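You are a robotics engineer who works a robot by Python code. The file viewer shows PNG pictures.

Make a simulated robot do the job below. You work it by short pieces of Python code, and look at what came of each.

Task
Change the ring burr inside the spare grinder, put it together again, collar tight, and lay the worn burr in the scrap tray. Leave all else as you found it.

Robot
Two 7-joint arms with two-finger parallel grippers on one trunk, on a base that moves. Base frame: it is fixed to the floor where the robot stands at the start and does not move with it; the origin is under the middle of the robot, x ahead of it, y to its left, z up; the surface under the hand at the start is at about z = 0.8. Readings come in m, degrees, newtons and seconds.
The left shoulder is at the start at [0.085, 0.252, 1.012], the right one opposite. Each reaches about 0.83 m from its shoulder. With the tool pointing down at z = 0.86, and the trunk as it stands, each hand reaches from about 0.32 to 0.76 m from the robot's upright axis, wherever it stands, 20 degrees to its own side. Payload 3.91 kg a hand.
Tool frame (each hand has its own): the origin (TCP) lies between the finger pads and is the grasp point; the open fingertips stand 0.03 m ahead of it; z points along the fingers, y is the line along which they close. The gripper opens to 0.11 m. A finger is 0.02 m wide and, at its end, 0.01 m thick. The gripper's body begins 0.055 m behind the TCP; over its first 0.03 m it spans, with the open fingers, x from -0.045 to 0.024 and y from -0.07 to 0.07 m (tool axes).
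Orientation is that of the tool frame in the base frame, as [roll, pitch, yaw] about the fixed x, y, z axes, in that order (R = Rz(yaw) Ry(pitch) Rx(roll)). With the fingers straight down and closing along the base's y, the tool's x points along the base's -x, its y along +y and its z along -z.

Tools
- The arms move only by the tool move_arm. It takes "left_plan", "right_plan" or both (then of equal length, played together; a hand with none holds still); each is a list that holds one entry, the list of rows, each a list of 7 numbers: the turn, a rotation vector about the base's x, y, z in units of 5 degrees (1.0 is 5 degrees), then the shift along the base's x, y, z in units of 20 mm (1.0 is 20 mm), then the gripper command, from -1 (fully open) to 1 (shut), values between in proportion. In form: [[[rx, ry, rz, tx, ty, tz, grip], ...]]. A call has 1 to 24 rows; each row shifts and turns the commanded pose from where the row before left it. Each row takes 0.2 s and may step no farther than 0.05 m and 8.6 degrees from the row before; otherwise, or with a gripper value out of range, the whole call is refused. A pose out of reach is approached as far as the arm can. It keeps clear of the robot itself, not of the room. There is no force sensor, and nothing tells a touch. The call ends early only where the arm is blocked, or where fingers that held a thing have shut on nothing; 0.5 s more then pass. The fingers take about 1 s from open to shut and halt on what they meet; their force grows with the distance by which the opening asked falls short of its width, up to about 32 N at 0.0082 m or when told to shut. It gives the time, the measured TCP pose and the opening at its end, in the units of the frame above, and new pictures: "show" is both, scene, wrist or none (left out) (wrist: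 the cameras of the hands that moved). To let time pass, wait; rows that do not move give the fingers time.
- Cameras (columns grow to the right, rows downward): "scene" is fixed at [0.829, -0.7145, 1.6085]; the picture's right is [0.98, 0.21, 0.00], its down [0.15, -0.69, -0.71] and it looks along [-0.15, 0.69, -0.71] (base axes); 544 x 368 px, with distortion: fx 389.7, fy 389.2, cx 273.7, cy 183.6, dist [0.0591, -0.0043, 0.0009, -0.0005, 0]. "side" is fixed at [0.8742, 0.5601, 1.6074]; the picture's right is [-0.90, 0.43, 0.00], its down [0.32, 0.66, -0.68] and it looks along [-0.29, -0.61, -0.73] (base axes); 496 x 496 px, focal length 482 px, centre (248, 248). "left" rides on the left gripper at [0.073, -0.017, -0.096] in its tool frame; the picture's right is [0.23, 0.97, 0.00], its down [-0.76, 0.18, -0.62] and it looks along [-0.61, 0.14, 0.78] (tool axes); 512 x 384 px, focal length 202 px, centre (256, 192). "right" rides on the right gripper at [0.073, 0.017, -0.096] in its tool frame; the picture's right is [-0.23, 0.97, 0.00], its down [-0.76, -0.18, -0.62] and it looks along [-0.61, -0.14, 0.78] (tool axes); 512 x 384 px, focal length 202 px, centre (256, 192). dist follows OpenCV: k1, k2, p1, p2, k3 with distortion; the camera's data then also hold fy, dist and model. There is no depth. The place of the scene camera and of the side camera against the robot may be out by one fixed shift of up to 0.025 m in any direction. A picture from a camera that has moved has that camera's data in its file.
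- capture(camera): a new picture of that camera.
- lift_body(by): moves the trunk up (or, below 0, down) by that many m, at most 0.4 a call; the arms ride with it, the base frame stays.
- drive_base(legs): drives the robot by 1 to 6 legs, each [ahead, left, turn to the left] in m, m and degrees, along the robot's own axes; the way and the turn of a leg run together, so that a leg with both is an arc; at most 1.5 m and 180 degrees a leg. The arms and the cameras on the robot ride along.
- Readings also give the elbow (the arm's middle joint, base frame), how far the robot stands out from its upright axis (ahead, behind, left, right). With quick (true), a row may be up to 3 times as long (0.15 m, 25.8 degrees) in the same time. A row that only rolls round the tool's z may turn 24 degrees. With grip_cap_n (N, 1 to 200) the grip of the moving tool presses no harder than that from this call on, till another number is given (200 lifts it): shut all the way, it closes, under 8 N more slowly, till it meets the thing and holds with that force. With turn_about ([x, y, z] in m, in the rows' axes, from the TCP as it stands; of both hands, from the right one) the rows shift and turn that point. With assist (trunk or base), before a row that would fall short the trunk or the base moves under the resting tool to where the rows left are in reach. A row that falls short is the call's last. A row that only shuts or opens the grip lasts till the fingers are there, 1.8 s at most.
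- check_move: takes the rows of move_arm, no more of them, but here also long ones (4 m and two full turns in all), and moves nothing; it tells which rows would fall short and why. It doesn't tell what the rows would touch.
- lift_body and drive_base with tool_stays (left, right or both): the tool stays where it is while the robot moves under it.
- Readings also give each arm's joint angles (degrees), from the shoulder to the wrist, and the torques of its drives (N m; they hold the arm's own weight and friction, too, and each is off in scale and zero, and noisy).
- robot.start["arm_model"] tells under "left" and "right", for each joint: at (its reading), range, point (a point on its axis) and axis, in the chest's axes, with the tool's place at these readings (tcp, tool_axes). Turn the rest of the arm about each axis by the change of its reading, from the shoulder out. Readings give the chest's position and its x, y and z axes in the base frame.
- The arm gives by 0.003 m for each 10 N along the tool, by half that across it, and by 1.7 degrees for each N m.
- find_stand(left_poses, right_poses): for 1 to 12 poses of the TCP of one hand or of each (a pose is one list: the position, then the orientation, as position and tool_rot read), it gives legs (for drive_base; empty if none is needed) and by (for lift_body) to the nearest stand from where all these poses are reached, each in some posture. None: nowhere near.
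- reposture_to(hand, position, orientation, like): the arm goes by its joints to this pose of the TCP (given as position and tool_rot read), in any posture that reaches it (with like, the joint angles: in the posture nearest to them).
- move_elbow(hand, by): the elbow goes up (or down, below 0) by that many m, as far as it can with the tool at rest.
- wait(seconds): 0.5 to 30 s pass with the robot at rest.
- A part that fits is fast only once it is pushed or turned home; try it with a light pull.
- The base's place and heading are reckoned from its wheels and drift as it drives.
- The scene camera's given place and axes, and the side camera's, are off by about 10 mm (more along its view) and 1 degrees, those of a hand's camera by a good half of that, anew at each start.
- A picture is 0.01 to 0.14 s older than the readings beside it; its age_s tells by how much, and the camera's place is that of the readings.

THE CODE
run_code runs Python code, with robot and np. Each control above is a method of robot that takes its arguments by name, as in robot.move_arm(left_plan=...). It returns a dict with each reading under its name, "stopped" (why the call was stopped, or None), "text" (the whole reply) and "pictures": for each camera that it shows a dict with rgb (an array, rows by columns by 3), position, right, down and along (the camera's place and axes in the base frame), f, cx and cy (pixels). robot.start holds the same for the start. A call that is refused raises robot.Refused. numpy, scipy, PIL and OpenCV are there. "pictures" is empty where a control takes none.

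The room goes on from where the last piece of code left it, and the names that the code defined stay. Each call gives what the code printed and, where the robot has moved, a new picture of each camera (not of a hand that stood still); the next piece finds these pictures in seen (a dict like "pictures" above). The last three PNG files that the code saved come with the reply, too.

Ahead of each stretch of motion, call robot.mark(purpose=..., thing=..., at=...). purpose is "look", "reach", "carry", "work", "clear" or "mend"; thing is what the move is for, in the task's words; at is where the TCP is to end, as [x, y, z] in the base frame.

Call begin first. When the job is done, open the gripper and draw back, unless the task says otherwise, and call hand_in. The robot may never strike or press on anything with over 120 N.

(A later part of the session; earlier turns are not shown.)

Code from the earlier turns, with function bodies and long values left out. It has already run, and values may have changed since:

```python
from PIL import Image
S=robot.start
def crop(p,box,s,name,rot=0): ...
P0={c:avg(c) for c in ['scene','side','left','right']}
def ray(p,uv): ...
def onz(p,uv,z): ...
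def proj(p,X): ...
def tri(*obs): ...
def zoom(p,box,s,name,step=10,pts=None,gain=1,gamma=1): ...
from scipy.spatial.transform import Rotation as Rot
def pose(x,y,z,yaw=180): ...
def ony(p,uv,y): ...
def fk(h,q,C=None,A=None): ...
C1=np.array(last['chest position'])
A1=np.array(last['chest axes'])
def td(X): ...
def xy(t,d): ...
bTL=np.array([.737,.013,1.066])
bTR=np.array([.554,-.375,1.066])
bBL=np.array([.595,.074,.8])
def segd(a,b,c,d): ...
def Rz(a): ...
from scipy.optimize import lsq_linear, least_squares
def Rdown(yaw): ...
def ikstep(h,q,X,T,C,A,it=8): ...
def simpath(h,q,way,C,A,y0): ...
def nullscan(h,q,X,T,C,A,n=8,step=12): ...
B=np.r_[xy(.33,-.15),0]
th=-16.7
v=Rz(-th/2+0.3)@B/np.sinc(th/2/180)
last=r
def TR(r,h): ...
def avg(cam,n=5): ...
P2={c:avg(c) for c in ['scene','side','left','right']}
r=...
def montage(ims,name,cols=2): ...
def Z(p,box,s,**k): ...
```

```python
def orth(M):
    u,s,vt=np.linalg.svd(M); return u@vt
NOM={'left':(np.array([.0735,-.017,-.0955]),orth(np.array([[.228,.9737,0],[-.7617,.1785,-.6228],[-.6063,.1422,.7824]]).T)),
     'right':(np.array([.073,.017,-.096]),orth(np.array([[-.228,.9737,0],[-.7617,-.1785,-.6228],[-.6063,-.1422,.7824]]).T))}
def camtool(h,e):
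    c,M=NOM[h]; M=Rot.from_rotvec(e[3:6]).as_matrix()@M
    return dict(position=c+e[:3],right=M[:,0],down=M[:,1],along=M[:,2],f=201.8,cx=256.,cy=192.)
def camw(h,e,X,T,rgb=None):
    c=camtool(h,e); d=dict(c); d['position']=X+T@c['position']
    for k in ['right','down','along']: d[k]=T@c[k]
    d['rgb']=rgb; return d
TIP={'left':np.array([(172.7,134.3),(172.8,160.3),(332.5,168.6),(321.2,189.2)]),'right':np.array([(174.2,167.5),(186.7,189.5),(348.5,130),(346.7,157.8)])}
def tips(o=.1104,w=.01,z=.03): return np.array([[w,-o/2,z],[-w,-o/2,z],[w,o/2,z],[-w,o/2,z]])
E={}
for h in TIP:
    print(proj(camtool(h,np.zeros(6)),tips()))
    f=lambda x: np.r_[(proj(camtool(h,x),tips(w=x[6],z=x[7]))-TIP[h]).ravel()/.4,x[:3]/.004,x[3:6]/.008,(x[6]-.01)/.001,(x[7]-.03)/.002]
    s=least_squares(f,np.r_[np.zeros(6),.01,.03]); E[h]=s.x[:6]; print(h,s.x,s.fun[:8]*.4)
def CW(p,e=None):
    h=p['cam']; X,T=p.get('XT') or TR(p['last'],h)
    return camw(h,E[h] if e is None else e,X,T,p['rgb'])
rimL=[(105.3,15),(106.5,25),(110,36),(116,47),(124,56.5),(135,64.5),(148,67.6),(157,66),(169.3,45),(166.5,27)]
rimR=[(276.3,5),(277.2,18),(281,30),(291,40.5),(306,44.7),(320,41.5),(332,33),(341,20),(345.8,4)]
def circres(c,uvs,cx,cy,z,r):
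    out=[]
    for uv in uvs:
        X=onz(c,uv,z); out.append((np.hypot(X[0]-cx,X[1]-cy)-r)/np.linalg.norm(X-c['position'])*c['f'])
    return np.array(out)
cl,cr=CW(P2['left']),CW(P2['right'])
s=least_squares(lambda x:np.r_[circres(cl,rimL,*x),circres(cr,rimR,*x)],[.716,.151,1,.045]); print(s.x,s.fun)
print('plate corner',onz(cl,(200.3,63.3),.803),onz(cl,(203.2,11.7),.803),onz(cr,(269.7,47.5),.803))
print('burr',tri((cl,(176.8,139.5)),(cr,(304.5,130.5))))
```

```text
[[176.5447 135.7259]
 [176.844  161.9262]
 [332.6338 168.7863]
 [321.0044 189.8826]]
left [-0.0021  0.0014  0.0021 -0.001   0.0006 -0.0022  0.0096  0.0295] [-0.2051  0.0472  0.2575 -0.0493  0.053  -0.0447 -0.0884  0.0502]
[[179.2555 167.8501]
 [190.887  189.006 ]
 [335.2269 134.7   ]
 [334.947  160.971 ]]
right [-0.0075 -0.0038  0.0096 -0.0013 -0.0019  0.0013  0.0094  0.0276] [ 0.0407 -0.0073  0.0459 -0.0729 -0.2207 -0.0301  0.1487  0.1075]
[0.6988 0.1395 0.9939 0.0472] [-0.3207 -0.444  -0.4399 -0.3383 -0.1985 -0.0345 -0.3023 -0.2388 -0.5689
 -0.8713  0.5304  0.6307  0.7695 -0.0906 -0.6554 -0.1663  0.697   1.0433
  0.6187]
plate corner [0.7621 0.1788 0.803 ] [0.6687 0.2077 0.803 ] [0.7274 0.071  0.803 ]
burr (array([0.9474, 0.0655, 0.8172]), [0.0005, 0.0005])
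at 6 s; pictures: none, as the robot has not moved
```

```python
from scipy.spatial.transform import Slerp
CMD={h:list(TR(last,h)) for h in ['left','right']}
GR={'left':-1.,'right':-1.}
LOG=[]
def g_of(o): return float(np.clip(1-2*o/.11,-1,1))
def yaw_of(T): return np.degrees(np.arctan2(-T[0,1],T[1,1]))
def curve(pts,rad=.04):
    pts=[np.array(p,float) for p in pts]; out=[pts[0]]
    for i in range(1,len(pts)-1):
        a,b,c=pts[i-1],pts[i],pts[i+1]
        la,lc=np.linalg.norm(a-b),np.linalg.norm(c-b); rr=rad[i-1] if np.ndim(rad) else rad
        p0=b+(a-b)*min(rr/la,.5 if i>1 else 1); p2=b+(c-b)*min(rr/lc,.5 if i<len(pts)-2 else 1)
        out+=[(1-s)**2*p0+2*s*(1-s)*b+s*s*p2 for s in np.linspace(0,1,15)]
    out.append(pts[-1]); return np.array(out)
def prof(n,ramp=3):
    k=np.arange(n)+.5; ramp=min(ramp,n/2); v=np.minimum(1,np.minimum(k,n-k)/ramp); return np.cumsum(v)/v.sum()
def path(h,way,yaw=None,dyaw=None,T=None,grip=None,v=.16,n=None,rad=.04,rspan=(0,1),gspan=(0,1),w=35):
    X0,T0=CMD[h]; c=curve([X0]+list(way),rad); L=np.r_[0,np.cumsum(np.linalg.norm(np.diff(c,axis=0),axis=1)+1e-12)]
    if yaw is not None: T=Rdown(yaw)
    if dyaw is not None:
        res=Rot.from_matrix(Rz(-dyaw)@T@T0.T).as_rotvec() if T is not None else np.zeros(3)
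    else:
        dyaw=0; res=Rot.from_matrix(T@T0.T).as_rotvec() if T is not None else np.zeros(3)
    ang=abs(dyaw)+np.degrees(np.linalg.norm(res))
    if n is None: n=int(np.ceil(max(L[-1]/(v*.2),ang/(w*.2)/(rspan[1]-rspan[0]))))+3
    out=[]; g0=GR[h]; g1=g0 if grip is None else grip
    for s in prof(n):
        X=np.array([np.interp(s*L[-1],L,c[:,k]) for k in range(3)])
        sr=np.clip((s-rspan[0])/(rspan[1]-rspan[0]),0,1); sg=np.clip((s-gspan[0])/(gspan[1]-gspan[0]),0,1)
        out.append((X,Rz(dyaw*sr)@Rot.from_rotvec(res*sr).as_matrix()@T0,g0+(g1-g0)*sg))
    return out
def rows(h,ps):
    X,T=CMD[h]; out=[]
    for X2,T2,g in ps:
        out.append([float(a) for a in np.r_[np.degrees(Rot.from_matrix(T2@T.T).as_rotvec())/5,(X2-X)/.02,np.clip(g,-1,1)]]); X,T=X2,T2
    return out
def chk(**pl):
    kw={}
    for h,ps in pl.items():
        if len(ps)>24: ps=[ps[i] for i in np.linspace(0,len(ps)-1,24).round().astype(int)]
        kw[h+'_plan']=[rows(h,ps)]
    t=robot.check_move(**kw)['text']; print('check:',t); return t
def report(r,hs):
    for h in hs:
        X,T=TR(r,h)
        print(h,'t',r['time_s'],'pos',X,'d(mm)',np.round((X-CMD[h][0])*1e3,1),'yaw %.1f'%yaw_of(T),'drot',np.round(np.degrees(Rot.from_matrix(T@CMD[h][1].T).as_rotvec()),1),'open',r[h+'_opening'])
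        print('   q',np.array(r[h+'_joint angles']),'tau',np.array(r[h+'_joint torques']),'elbow',np.array(r[h+'_elbow']),'chest',np.array(r['chest position']))
    if r['stopped']: print('STOPPED',r['stopped'],'\n',r['text'])
def go(left=None,right=None,quiet=False,**opt):
    global last
    pl={h:p for h,p in [('left',left),('right',right)] if p is not None}
    n=len(next(iter(pl.values())))
    for i in range(0,n,24):
        r=robot.move_arm(**{h+'_plan':[rows(h,ps[i:i+24])] for h,ps in pl.items()},**opt); last=r
        for h,ps in pl.items():
            X,T,g=ps[i:i+24][-1]; CMD[h]=[X.copy(),T.copy()]; GR[h]=g
        LOG.append(({h:[a.copy() for a in CMD[h]] for h in CMD},{k:v for k,v in r.items() if k!='pictures'}))
        if not quiet or r['stopped']: report(r,pl)
        if r['stopped']: raise RuntimeError('stopped')
    return r
def grip(h,g,**opt): return go(**{h:[(CMD[h][0],CMD[h][1],g)]},**opt)
def mark(p,t,X): robot.mark(purpose=p,thing=t,at=[round(float(a),4) for a in X])
G=np.array([.699,.1395])
pl=path('left',[[*G,1.14],[*G,1.055]],yaw=-17,rad=.08)
pr=path('right',[[.68,-.16,1.24]],yaw=-17,n=len(pl))
print(len(pl)); chk(left=pl,right=pr)
```

```text
14
check: every row is in reach
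at 6 s; pictures: scene, side
```

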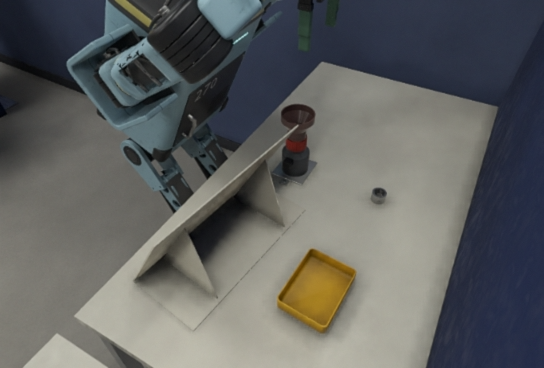

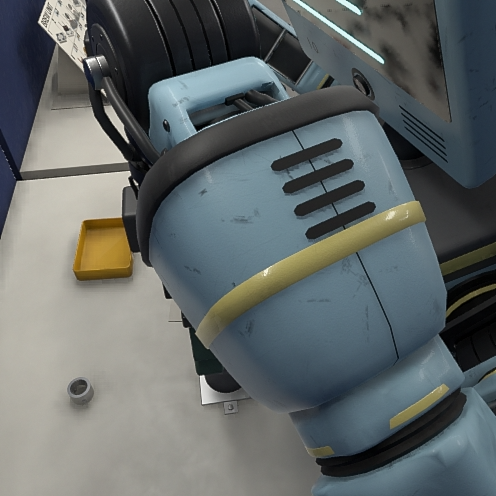

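```python
pr=path('right',[[.635,-.14,1.23]],yaw=40,n=len(pl))
if 'every row' in chk(left=pl,right=pr):
    mark('reach','hopper of the spare grinder',[*G,.992])
    go(left=pl,right=pr)
    P3={c:avg(c) for c in ['scene','side','left','right']}
    def circ(cx,cy,z,r,n=48):
        a=np.linspace(0,2*np.pi,n,endpoint=False); return np.c_[cx+r*np.cos(a),cy+r*np.sin(a),np.full(n,z)]
    c=CW(P3['left']); zoom(c,(130,60,390,270),5,'a.png',pts=proj(c,circ(*G,.994,.0472)),gamma=.7)
```

```text
check: every row is in reach
left t 8.9 pos [0.6979 0.139  1.0537] d(mm) [-1.1 -0.5 -1.3] yaw -17.1 drot [-0.1 -0.1 -0.1] open 0.1104
   q [143.1  17.4 -99.2 117.9 113.2 -77.8  96. ] tau [12.45  1.21  5.77 -2.62 -0.01  0.08  0.09] elbow [0.7919 0.4288 1.2961] chest [0.3999 0.2108 1.1583]
right t 8.9 pos [ 0.6341 -0.1391  1.2295] d(mm) [-0.9  0.9 -0.5] yaw 40.0 drot [-0.1 -0.2 -0. ] open 0.1103
   q [ 148.8   54.2  -80.1  111.5  -55.8  115.2 -170.1] tau [10.1  -3.93  6.93 -4.09  0.12  0.37 -0.16] elbow [ 0.4438 -0.3278  1.2732] chest [0.3999 0.2108 1.1583]
at 9 s; pictures: scene, right, left, side, a.png
```

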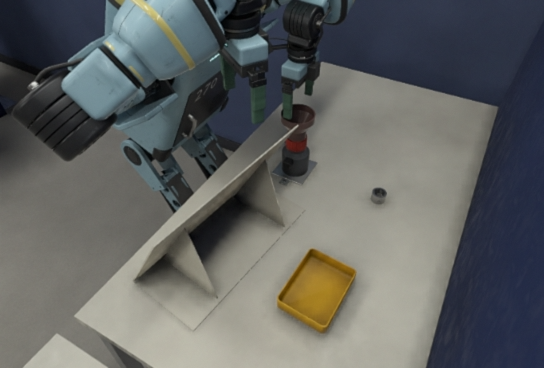

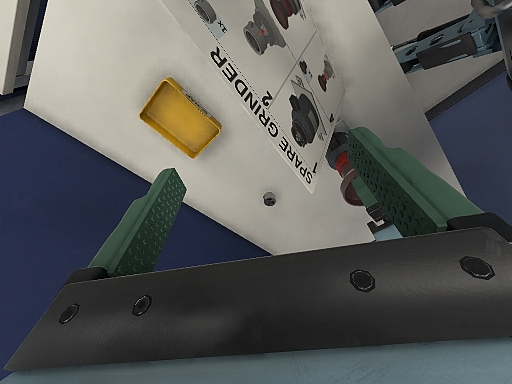

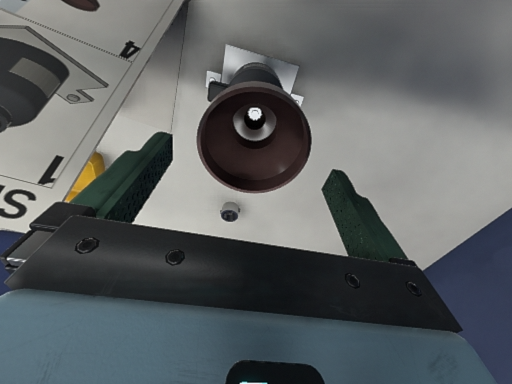

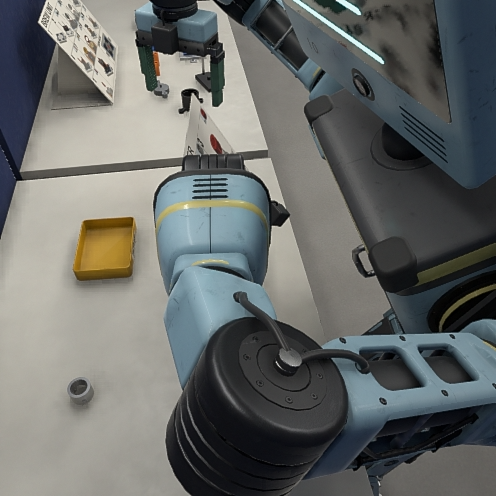

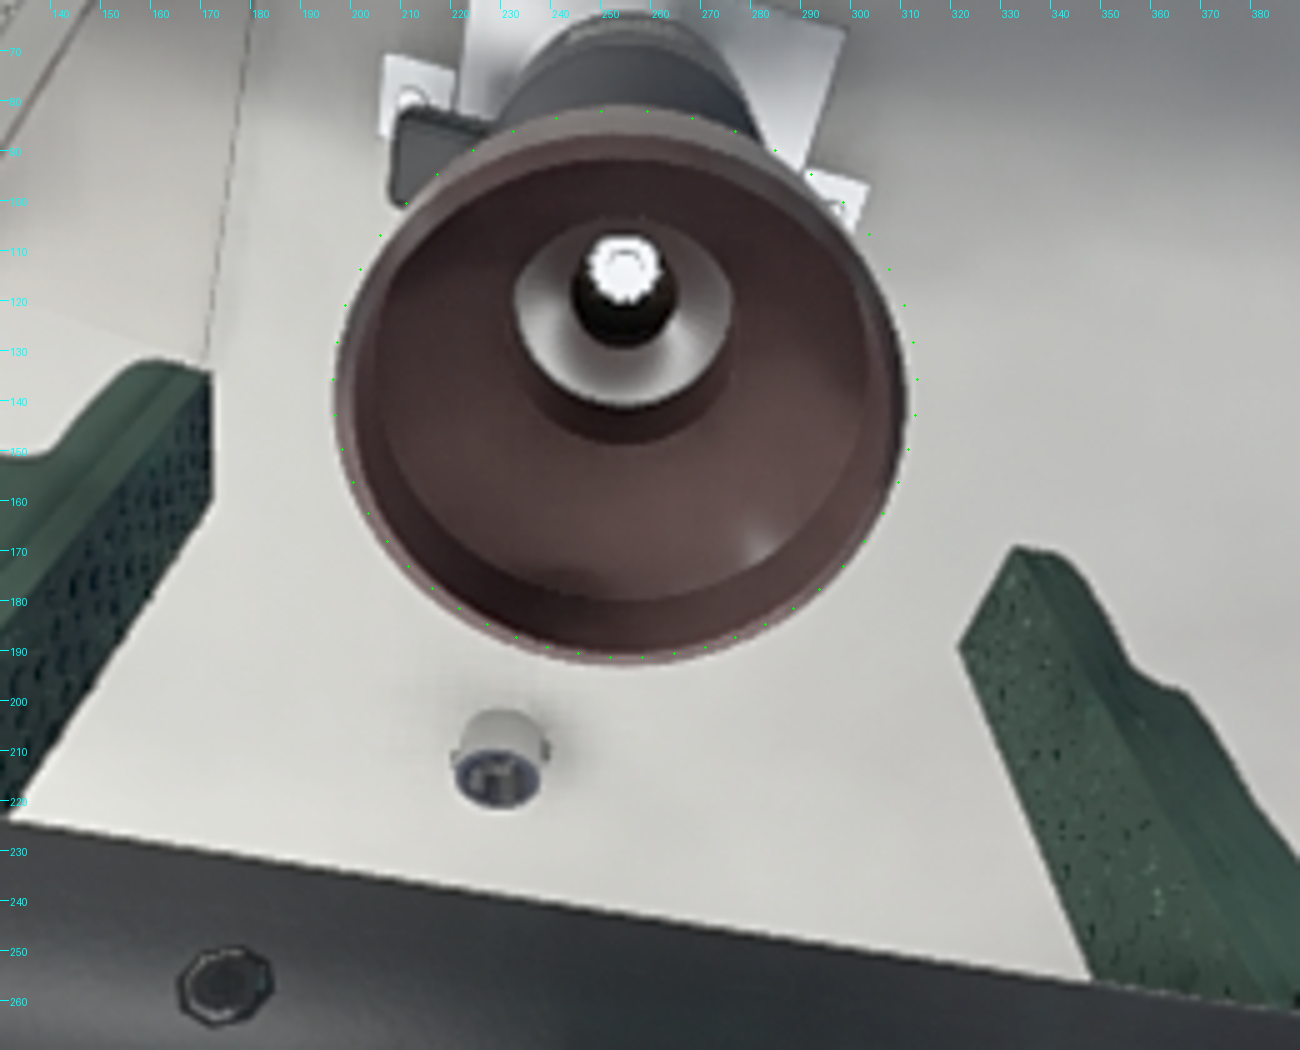

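```python
def bestpose(p,cmd=None):
    h=p['cam']; X,T=TR(p['last'],h); c,M=NOM[h]
    T2=orth(np.c_[p['right'],p['down'],p['along']])@M.T
    Ts=[T,T2]+([cmd[1]] if cmd else []); Tm=orth(sum(Ts))
    Xs=[X,p['position']-Tm@c]+([cmd[0]] if cmd else [])
    print('pose',np.array(Xs).tolist().__len__(),np.round((np.array(Xs)-np.mean(Xs,0))*1e3,1).tolist())
    p['XT']=(np.mean(Xs,0),Tm)
for h in ['left','right']:
    bestpose(P2[h]); bestpose(P3[h],CMD[h])
montage([Z(P3['left'],(200,35,260,95),11),Z(P3['left'],(265,55,325,115),11),Z(P3['left'],(215,195,245,225),22),Z(P3['right'],(255,185,285,215),22)],'a.png')
rim3=[(197,141),(198.5,152),(204,165),(214,177.5),(230,188.5),(255,193),(278,188),(296,175),(307,157),(310.3,140),(254,86.5)]
cl,c3=CW(P2['left']),CW(P3['left'])
s=least_squares(lambda x:np.r_[circres(cl,rimL,*x),circres(c3,rim3,*x)],[.7,.14,1,.045]); print(s.x,s.fun)
print('plate NL',tri((cl,(203.2,11.7)),(c3,(299,65.8))))
print('tab',tri((cl,(212.3,35.8)),(c3,(303.8,97))))
print('burr',tri((cl,(176.8,139.5)),(c3,(229.5,215.8))))
print('nut',tri((cl,(161,32)),(c3,(255,113.5))))
```

```text
pose 2 [[0.6, 0.3, 0.6], [-0.6, -0.3, -0.6]]
pose 3 [[-0.4, -0.0, -0.5], [-0.3, -0.5, -0.3], [0.7, 0.5, 0.8]]
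pose 2 [[-0.6, -0.9, 0.0], [0.6, 0.9, -0.0]]
pose 3 [[-0.4, -0.1, -0.3], [-0.1, 1.1, 0.2], [0.5, -1.0, 0.2]]
[0.7005 0.1385 0.9964 0.0457] [-0.1972 -0.6472 -0.9536 -1.0968 -1.084  -0.8853 -0.8556 -0.4027  0.5363
  0.7915  0.0792  0.1768  0.1238  0.3     1.0965  0.576   0.3527 -0.3073
 -0.597  -0.2864  0.4541]
plate NL (array([0.6686, 0.2062, 0.7982]), [0.0009, 0.0009])
tab (array([0.7117, 0.2173, 0.7981]), [0.0015, 0.0015])
burr (array([0.9453, 0.0664, 0.8245]), [0.0023, 0.0023])
nut (array([0.6993, 0.1401, 0.9051]), [0.0017, 0.0017])
at 9 s; pictures: a.png
```

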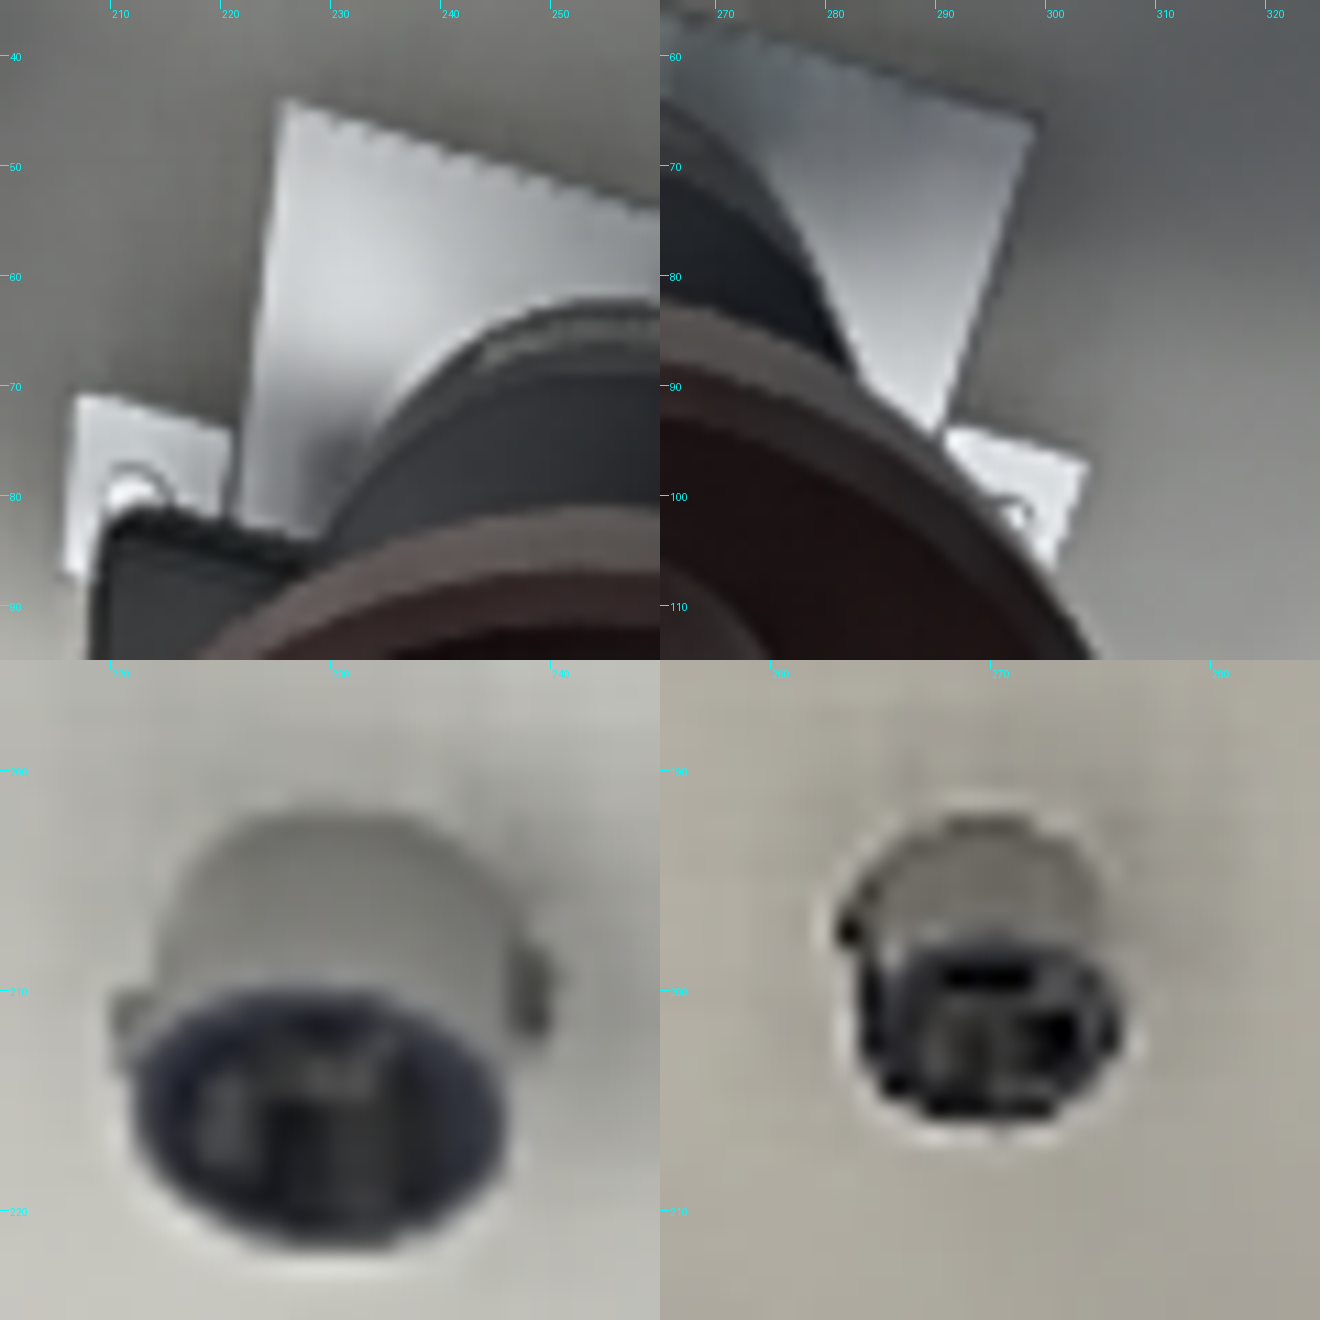

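```python
def CWd(p,e,d):
    X,T=p['XT']; return camw(p['cam'],e,X+d[:3],Rot.from_rotvec(d[3:]).as_matrix()@T,p['rgb'])
def f(x):
    e=x[:6]; w,zt=x[6:8]; gx,gy,zr,rr,zp,ya,a,b,ta,tb,zn=x[8:19]; Bn=x[19:22]; d2=x[22:28]; d3=x[28:34]
    c2,c3=CWd(P2['left'],e,d2),CWd(P3['left'],e,d3)
    Pp=lambda u,v,dz=0: np.array([gx,gy,zp+dz])+Rz(ya)@[u,v,0]
    res=[(proj(camtool('left',e),tips(w=w,z=zt))-TIP['left']).ravel()/.3,e[:3]/.004,e[3:]/.008,[(w-.0097)/.0005,(zt-.03)/.001],
      circres(c2,rimL[:8],gx,gy,zr,rr)/.6,circres(c3,rim3,gx,gy,zr,rr)/.5,
      (proj(c2,np.array([Pp(-a,b),Pp(a,b),Pp(-ta,tb,-.001),Pp(ta,tb,-.001)]))-[(203.2,11.7),(200.3,63.3),(212.3,35.8),(211,48.2)]).ravel()/.4,
      (proj(c3,np.array([Pp(-a,-b),Pp(-a,b),Pp(-ta,-tb,-.001),Pp(-ta,tb,-.001)]))-[(225.3,43.8),(299.2,66.1),(206.8,70.4),(304.1,97)]).ravel()/.4,
      (proj(c2,np.array([Bn,[gx,gy,zn]]))-[(176.8,139.5),(161,32)]).ravel()/1,(proj(c3,np.array([Bn,[gx,gy,zn]]))-[(229.5,215.8),(255,113.5)]).ravel()/.7,
      d2[:3]/.0006,d2[3:]/.002,d3[:3]/.0005,d3[3:]/.0015]
    return np.concatenate(res)
s=least_squares(f,np.r_[E['left'],.0097,.03,.7,.139,.996,.046,.8,-17,.05,.05,.012,.072,.905,.946,.066,.824,np.zeros(12)],x_scale='jac')
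sd_=np.sqrt(np.diag(np.linalg.inv(s.jac.T@s.jac)))
print(s.x[:22],'\n',sd_[:22],s.cost)
```

```text
[ -0.0018   0.0021   0.0025   0.0032  -0.0015  -0.0009   0.0096   0.0298
   0.6997   0.1384   0.9975   0.0454   0.8025 -17.4988   0.0493   0.0542
   0.0116   0.0769   0.9065   0.9464   0.0637   0.8245] 
 [0.0004 0.0004 0.001  0.0021 0.003  0.0023 0.0001 0.001  0.001  0.0006
 0.002  0.0005 0.003  0.2412 0.0005 0.0005 0.0004 0.0006 0.0033 0.0052
 0.0025 0.0061] 7.865142848247642
at 9 s; pictures: none, as the robot has not moved
```

```python
E['left']=s.x[:6]; G=np.array([.7000,.1386])
go(left=path('left',[[*G,.996]],v=.08))
P4a=avg('left'); bestpose(P4a,CMD['left'])
grip('left',1,grip_cap_n=25)
P4={c:avg(c) for c in ['scene','left','right']}; bestpose(P4['left'],CMD['left'])
ims=[]
for p in [P4a,P4['left']]:
    c=CW(p); ims.append(Z(c,(130,90,390,270),4,pts=proj(c,circ(*G,.9975,.0454)),gamma=.7))
montage(ims,'a.png',1)
```

```text
left t 10.7 pos [0.6997 0.138  0.9947] d(mm) [-0.3 -0.6 -1.3] yaw -16.8 drot [-0.1  0.   0.2] open 0.1104
   q [ 138.3   15.8 -105.   119.6  105.6  -72.4   98.6] tau [12.9   0.48  5.76 -2.71  0.07 -0.04 -0.04] elbow [0.8008 0.416  1.27  ] chest [0.3999 0.2109 1.1585]
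pose 3 [[-0.5, -0.2, -0.4], [0.8, -0.2, -0.6], [-0.2, 0.4, 0.9]]
left t 11.6 pos [0.6991 0.1394 0.9952] d(mm) [-0.9  0.8 -0.8] yaw -16.9 drot [ 0.2 -0.2  0.1] open 0.09
   q [ 138.3   15.8 -105.   119.6  105.6  -72.5   98.6] tau [12.96  0.64  6.48 -2.21  0.14  0.55  0.02] elbow [0.8008 0.416  1.27  ] chest [0.4001 0.2113 1.1585]
pose 3 [[-1.0, 0.5, -0.0], [1.0, -0.3, -0.7], [-0.1, -0.3, 0.8]]
at 12 s; pictures: scene, left, side, a.png
```

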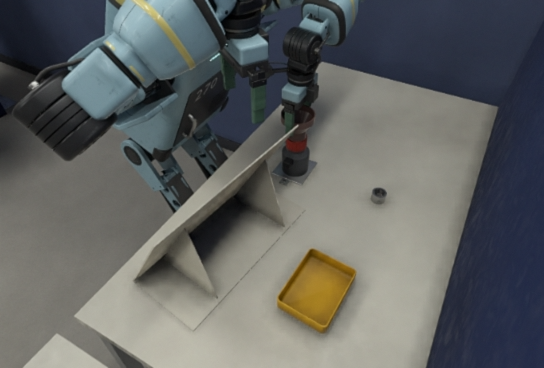

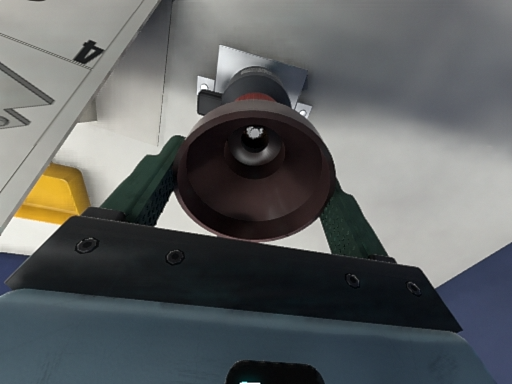

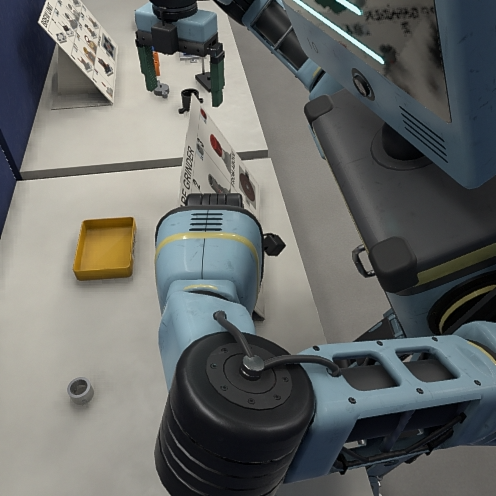

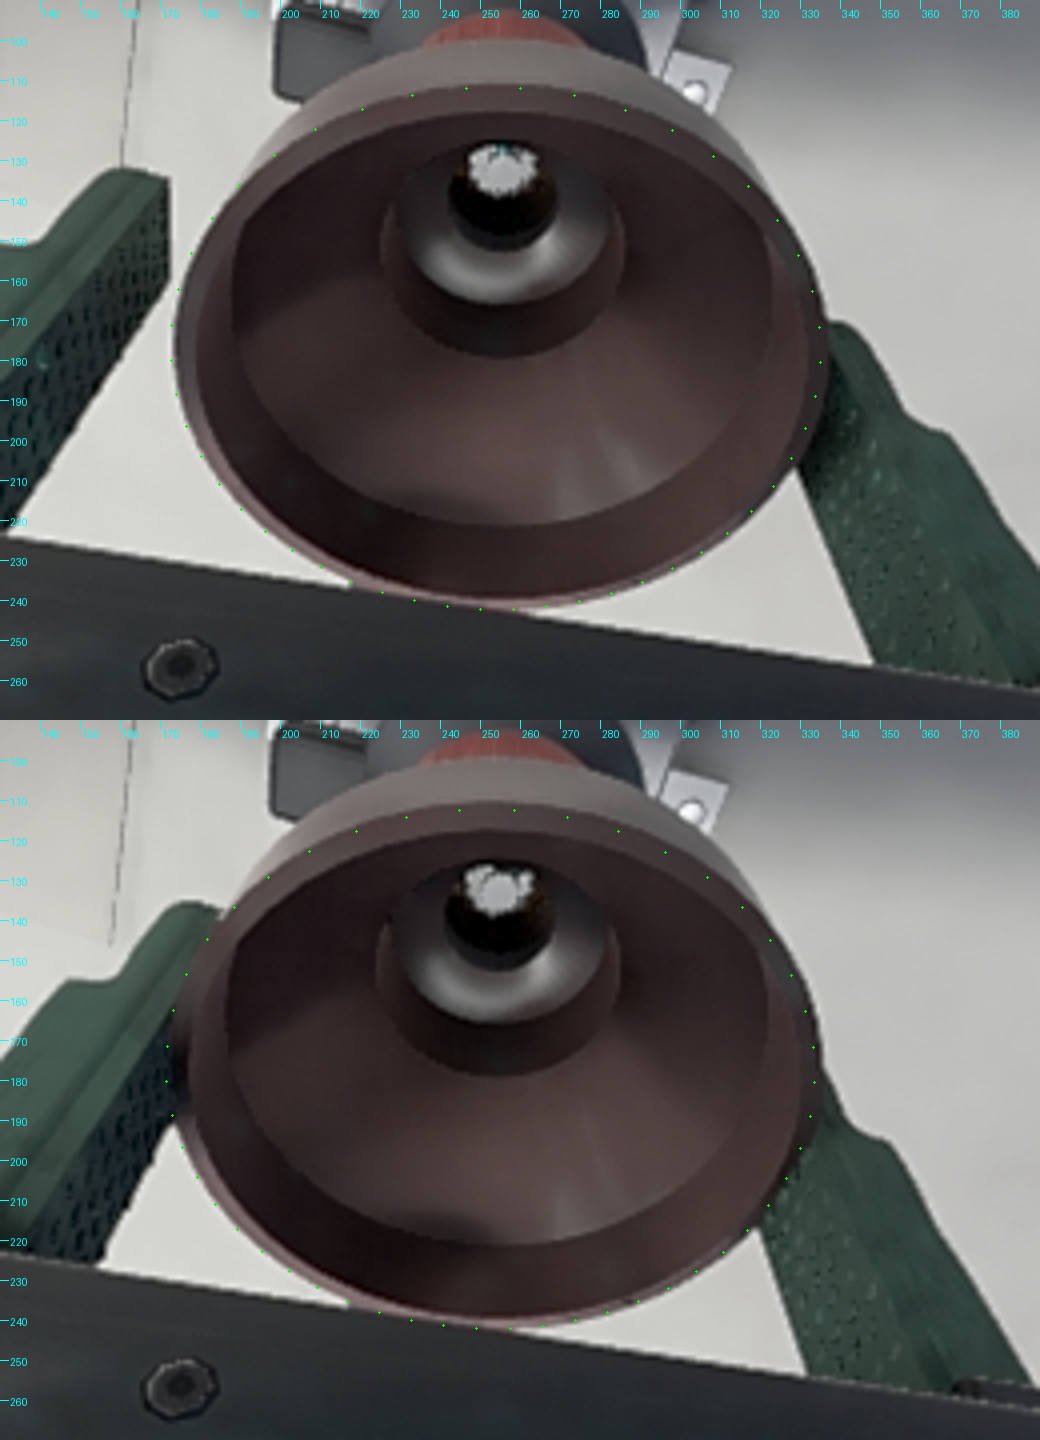

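```python
G=np.array([.7000,.1393]); HOP_Z=.996
mark('work','hopper',[*G,1.04])
go(left=path('left',[[*G,1.008]],n=4))
P5={c:avg(c) for c in ['scene','left','right']}; bestpose(P5['left'],CMD['left'])
montage([Z(P['left'],(160,50,350,250),3,gamma=.7) for P in (P4,P5)]+[Z(P['scene'],(265,95,330,165),8,gamma=.7) for P in (P4,P5)],'a.png')
```

```text
left t 12.7 pos [0.6992 0.1381 1.0057] d(mm) [-0.8 -1.2 -2.3] yaw -16.9 drot [ 0.1 -0.   0.1] open 0.09
   q [ 139.2   16.2 -103.7  119.4  107.1  -73.6   98.1] tau [12.87  1.53  5.76 -2.51  0.03 -0.05 -0.02] elbow [0.7987 0.42   1.2748] chest [0.4    0.2108 1.1585]
pose 3 [[-0.4, -1.1, -1.5], [-0.0, 0.9, 0.6], [0.4, 0.1, 0.8]]
at 13 s; pictures: scene, left, side, a.png
```

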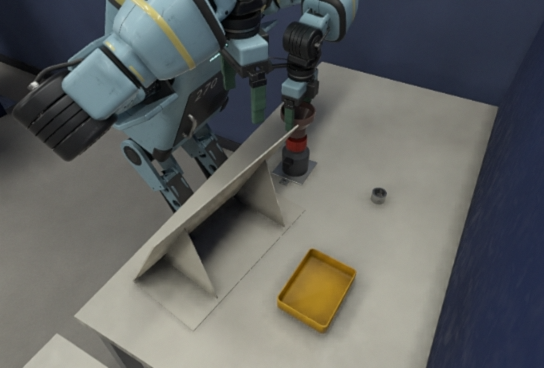

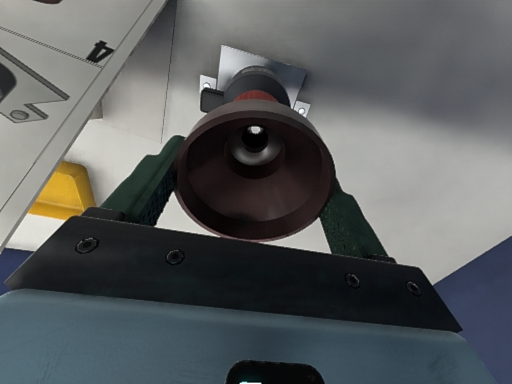

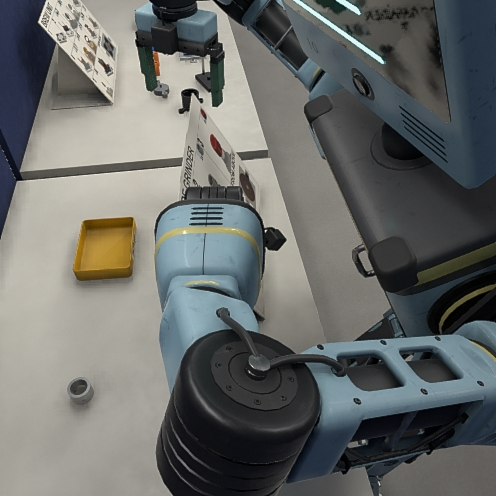

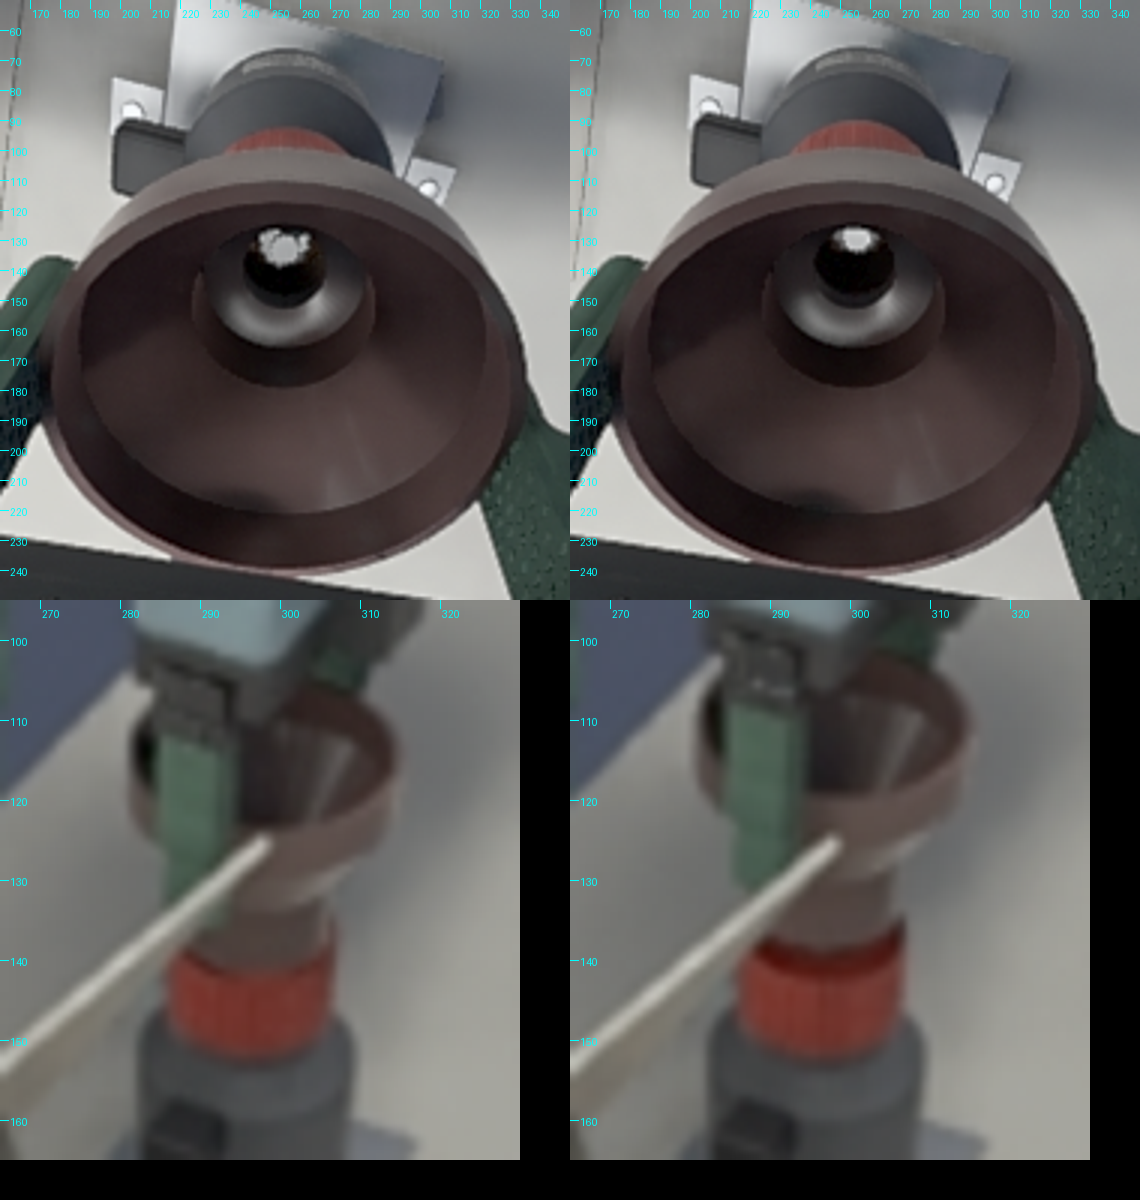

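```python
HP=np.array([.80,.33])
mark('carry','hopper',[*HP,.88])
go(left=path('left',[[*G,1.04]],n=4))
P6={c:avg(c) for c in ['scene','left','right']}; bestpose(P6['left'],CMD['left'])
montage([Z(P['right'],(320,120,385,220),8,gamma=.7) for P in (P4,P6)]+[Z(P['scene'],(265,85,330,185),8,gamma=.7) for P in (P4,P6)],'a.png')
```

```text
left t 13.9 pos [0.6988 0.139  1.0394] d(mm) [-1.2 -0.3 -0.6] yaw -17.0 drot [-0.  0.  0.] open 0.09
   q [ 141.6   17.2 -100.2  118.4  111.4  -77.    96.5] tau [13.68  1.81  6.17 -3.49  0.2  -0.04 -0.06] elbow [0.7932 0.4266 1.2907] chest [0.3998 0.2108 1.1585]
pose 3 [[-1.0, -0.5, -0.4], [0.7, 0.8, 0.1], [0.2, -0.2, 0.2]]
at 14 s; pictures: scene, left, side, a.png
```

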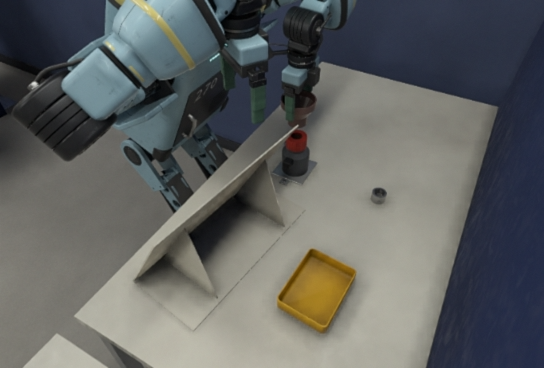

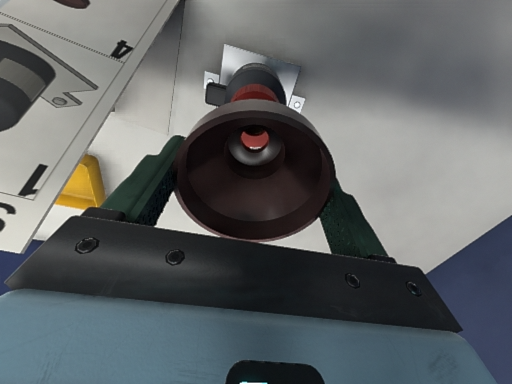

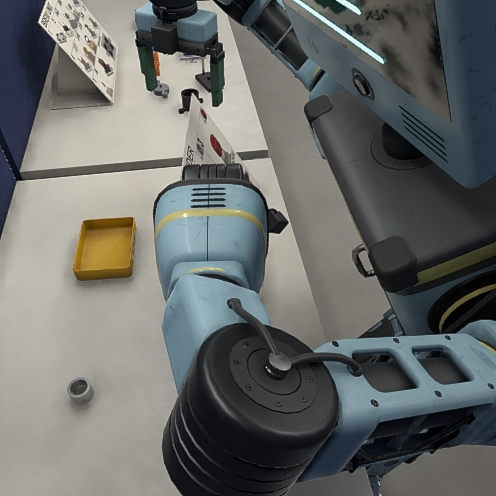

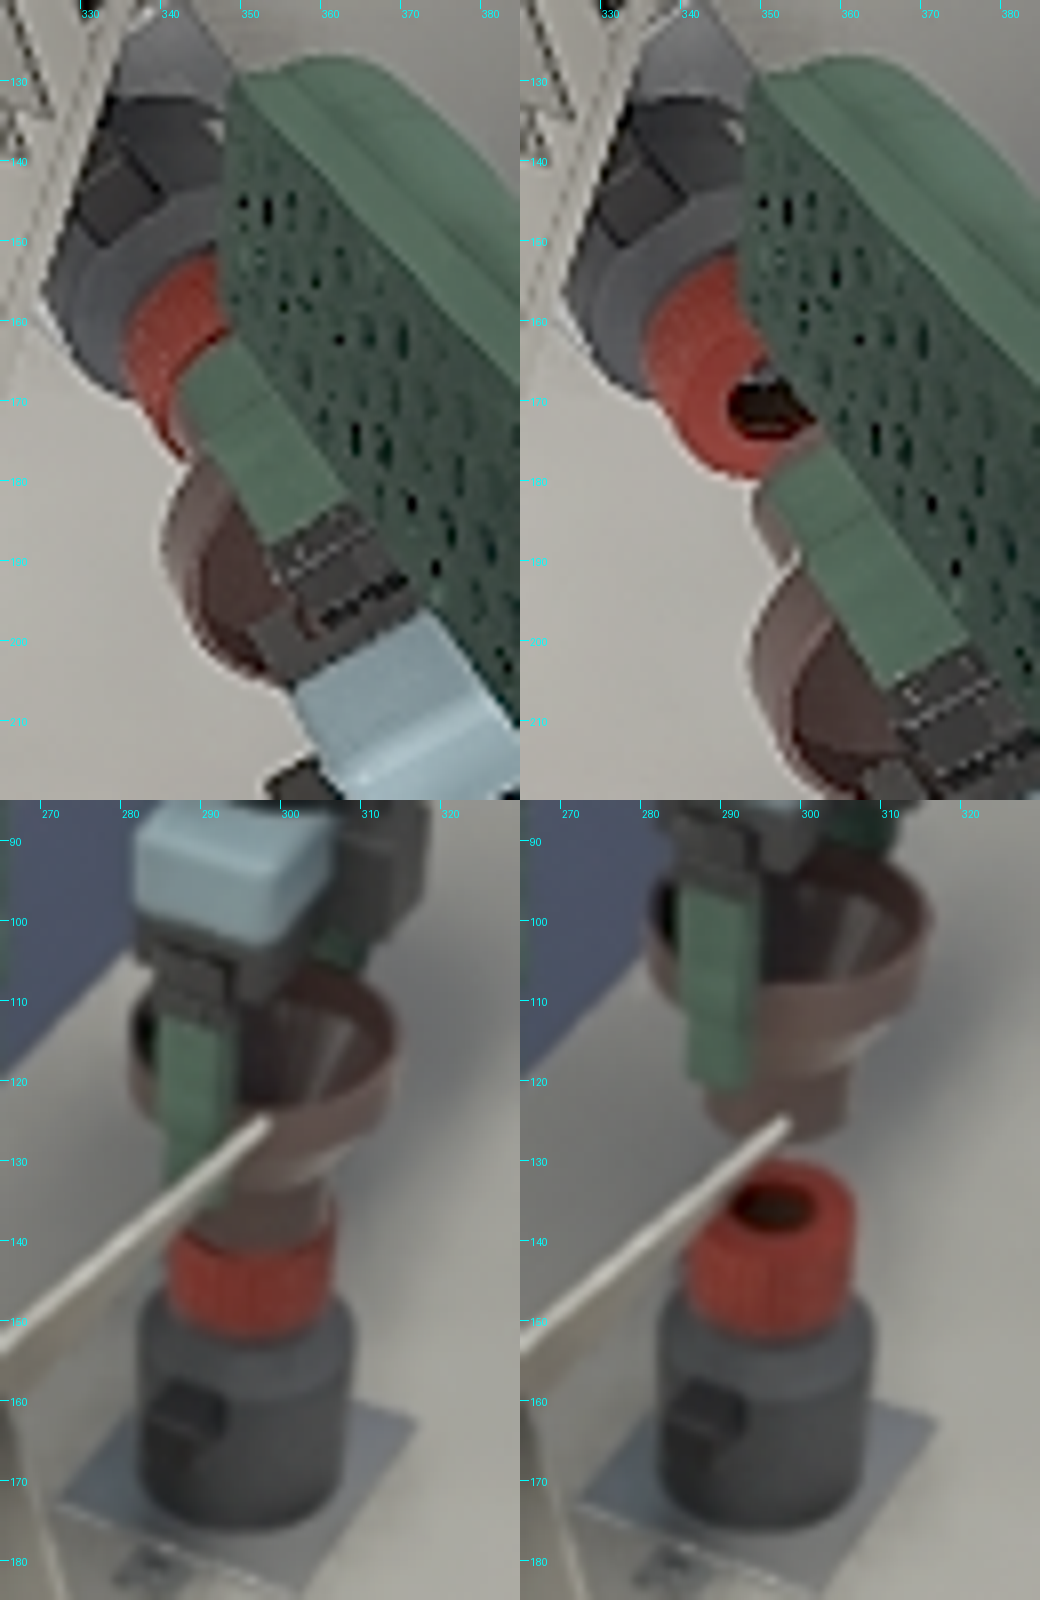

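```python
c=CW(P6['left']); X,T=P6['left']['XT']
zoom(c,(220,115,290,185),14,'a.png',gamma=.55,step=5)
# scene camera, shifted so that it agrees with the hand camera's frame
SC=dict(P6['scene'])
def fs(x):
    c=dict(SC); c['position']=SC['position']+x[:3]; R=Rot.from_rotvec(x[3:]).as_matrix()
    for k in ['right','down','along']: c[k]=R@SC[k]
    return c
Pp=lambda u,v: np.array([*G,.8025])+Rz(-17.5)@[u,v,0]
W=np.array([[*G,.9975],[*G,1.0415],Pp(.0493,.0542),Pp(.0493,-.0542),Pp(-.0493,-.0542),[.9464,.0645,.8245]])
U=np.array([(298,114),(298.8,99.4),(317.3,162.6),(302.3,184.2),(272,172.5),(379.4,192.7)])
s=least_squares(lambda x:np.r_[((proj(fs(x),W)-U)/np.array([.3,.3,.5,.5,.5,1.5])[:,None]).ravel(),(x[:3]-[-.017,-.01,0])/.012,x[3:]/.015],np.zeros(6)); print(s.x,s.fun[:12]); SCX=s.x
def SW(p): c=fs(SCX); c['rgb']=p['rgb']; return c
c=SW(P6['scene'])
pts=np.vstack([circ(*G,.9255,.0295),circ(*G,.9255,.015,24),circ(*G,.889,.0295),circ(*G,.9695,.025)])
zoom(c,(275,110,320,160),20,'b.png',gamma=.7,pts=proj(c,pts),step=5)
```

```text
[-0.0148 -0.0085 -0.0055 -0.0007 -0.0005 -0.0065] [ 0.1468 -0.6679  0.0611  0.6429  0.4717 -0.3845 -1.0641  0.0514  0.2839
  0.5007 -0.0331 -0.3841]
at 14 s; pictures: a.png, b.png
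```

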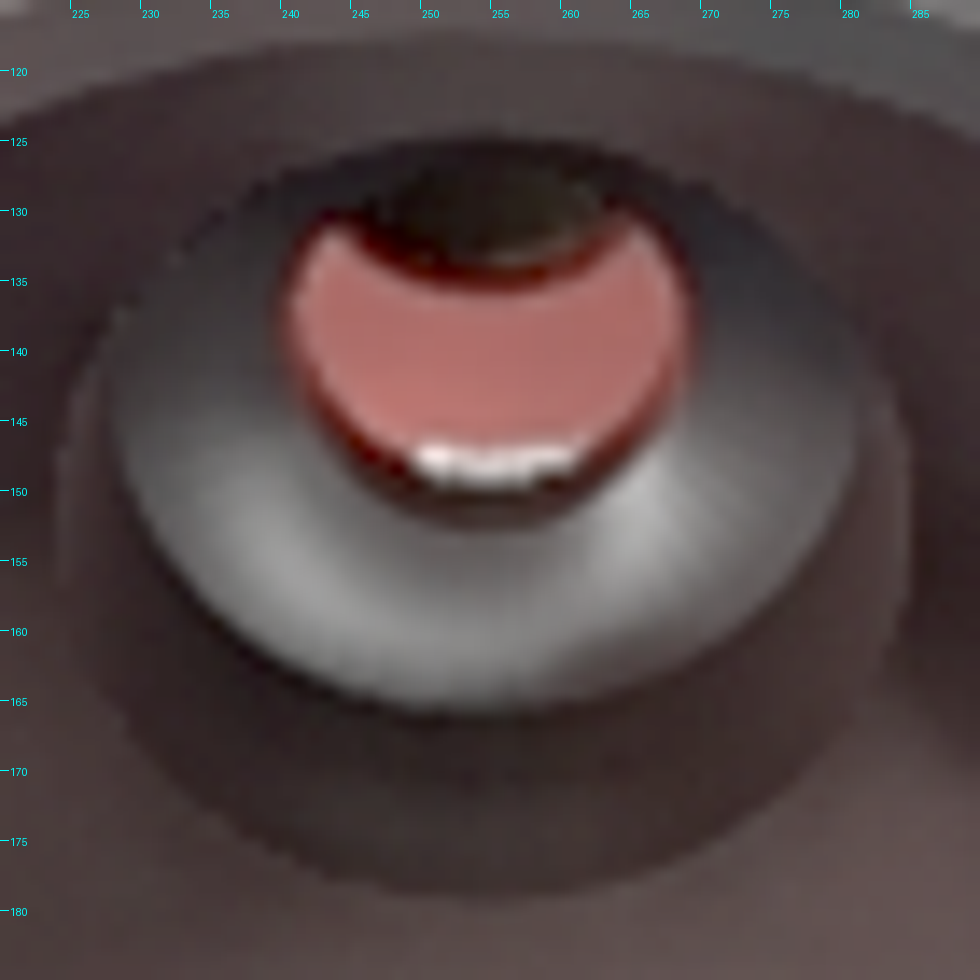

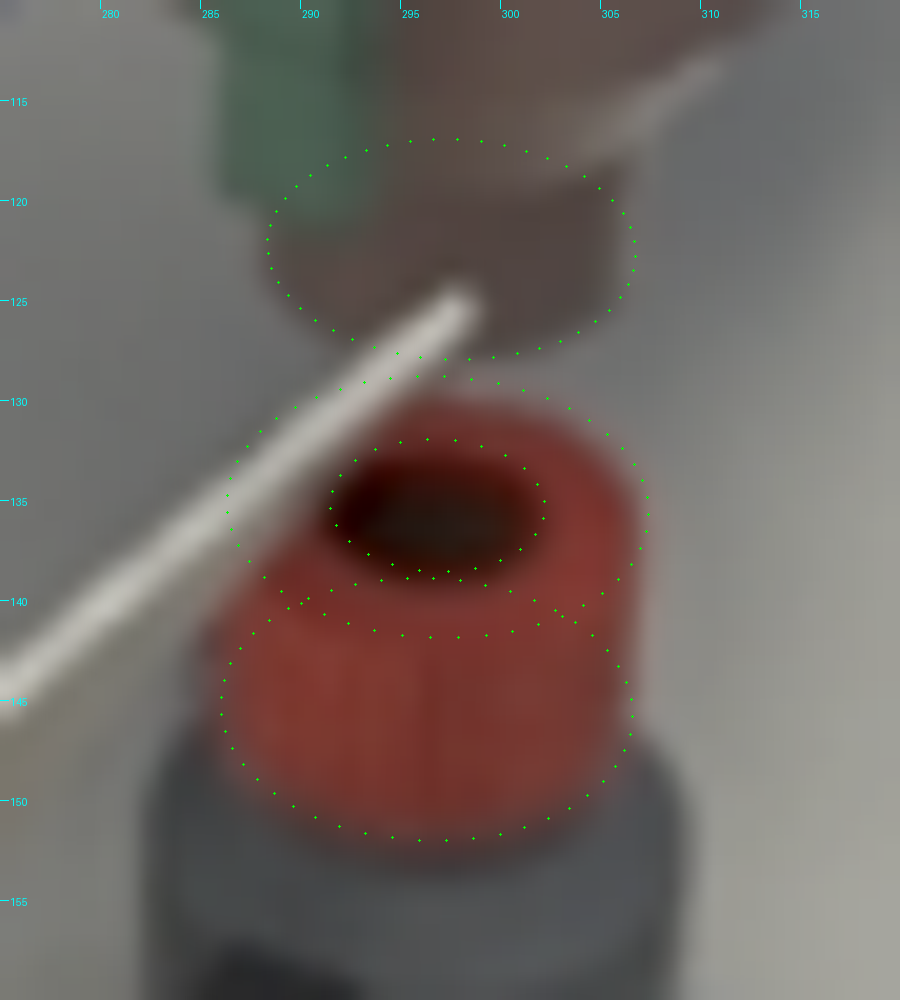

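```python
c=CW(P6['left']); X,T=P6['left']['XT']
for nm,uv in [('bore bottom',[(240.7,136.5),(268.3,137),(255,149.7),(246,146),(264,146)]),('bore top',[(239.7,139),(269.6,139),(255,153)]),('floor',[(228,143),(281.3,144),(254.5,166),(254.5,124.5)])]:
    s=least_squares(lambda x:circres(c,uv,*G,*x),[.96,.012]); print(nm,s.x,1.04-s.x[0],s.fun)
HP=np.array([.79,.34])
pl=path('left',[[*HP,1.04],[*HP,.886]],rad=.09,v=.15); chk(left=pl); print(len(pl))
```

```text
bore bottom [0.9622 0.0122] 0.0778176181351431 [-0.2419  0.2878  0.3135 -0.6454  0.2872]
bore top [0.9678 0.0129] 0.07220480390879225 [-0.477   0.4512  0.0259]
floor [0.9815 0.0199] 0.05847953176784382 [ 1.4217  2.6459 -1.864  -2.1943]
check: every row is in reach
15
at 14 s; pictures: scene, side
```

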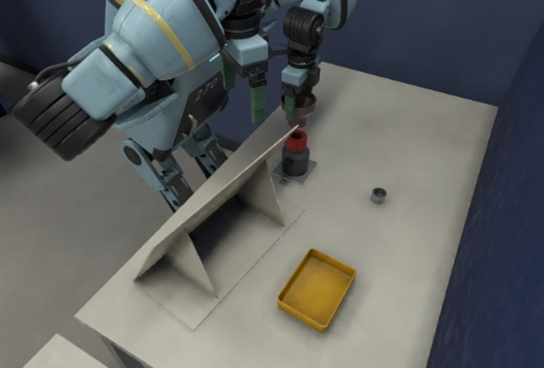

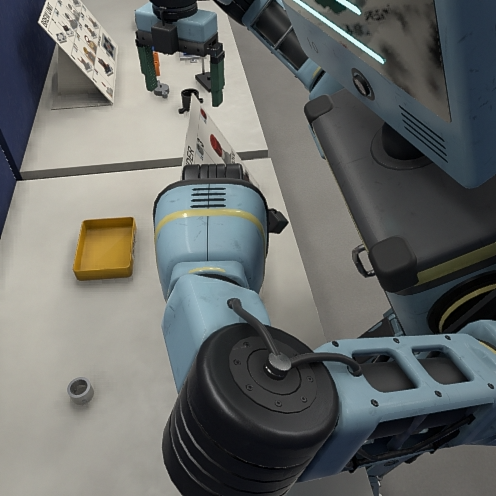

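```python
SIG=np.array([.45,.45,.3,.3,.08,.08,.06])
def wrench(h,r,r0,full=False):
    p,T,P,ax=fk(h,r[h+'_joint angles'],np.array(r['chest position']),np.array(r['chest axes']))
    J=np.vstack([np.cross(ax,p-P).T,ax.T]); dt=np.array(r[h+'_joint torques'])-np.array(r0[h+'_joint torques'])
    Aa=np.vstack([-J.T/SIG[:,None],np.diag([.02,.02,.02,1/.3,1/.3,1/2])])
    return np.round(np.linalg.lstsq(Aa,np.r_[dt/SIG,np.zeros(6)],rcond=None)[0],2)
r0=go(left=pl)
r=go(left=path('left',[[*HP,.878]],n=3)); print(wrench('left',r,r0))
```

```text
left t 17.3 pos [0.7886 0.3419 0.8858] d(mm) [-1.4  1.9 -0.2] yaw -16.9 drot [-0.   0.   0.1] open 0.09
   q [ 126.4   55.2 -118.1  130.    82.3  -71.4   74.6] tau [11.5  -0.52  5.57  0.96  0.08  0.04 -0.06] elbow [0.7685 0.6338 1.1744] chest [0.3998 0.2108 1.1588]
left t 18.1 pos [0.7889 0.3384 0.8778] d(mm) [-1.1 -1.6 -0.2] yaw -17.0 drot [-0.1 -0.2  0. ] open 0.09
   q [ 125.4   54.7 -118.2  129.5   81.3  -70.9   74.9] tau [11.49 -0.46  5.48  0.61  0.04  0.04  0.03] elbow [0.77   0.6264 1.1738] chest [0.3998 0.2108 1.1588]
[-0.63  0.13  0.57 -0.02 -0.04 -0.09]
at 18 s; pictures: scene, left, side
```

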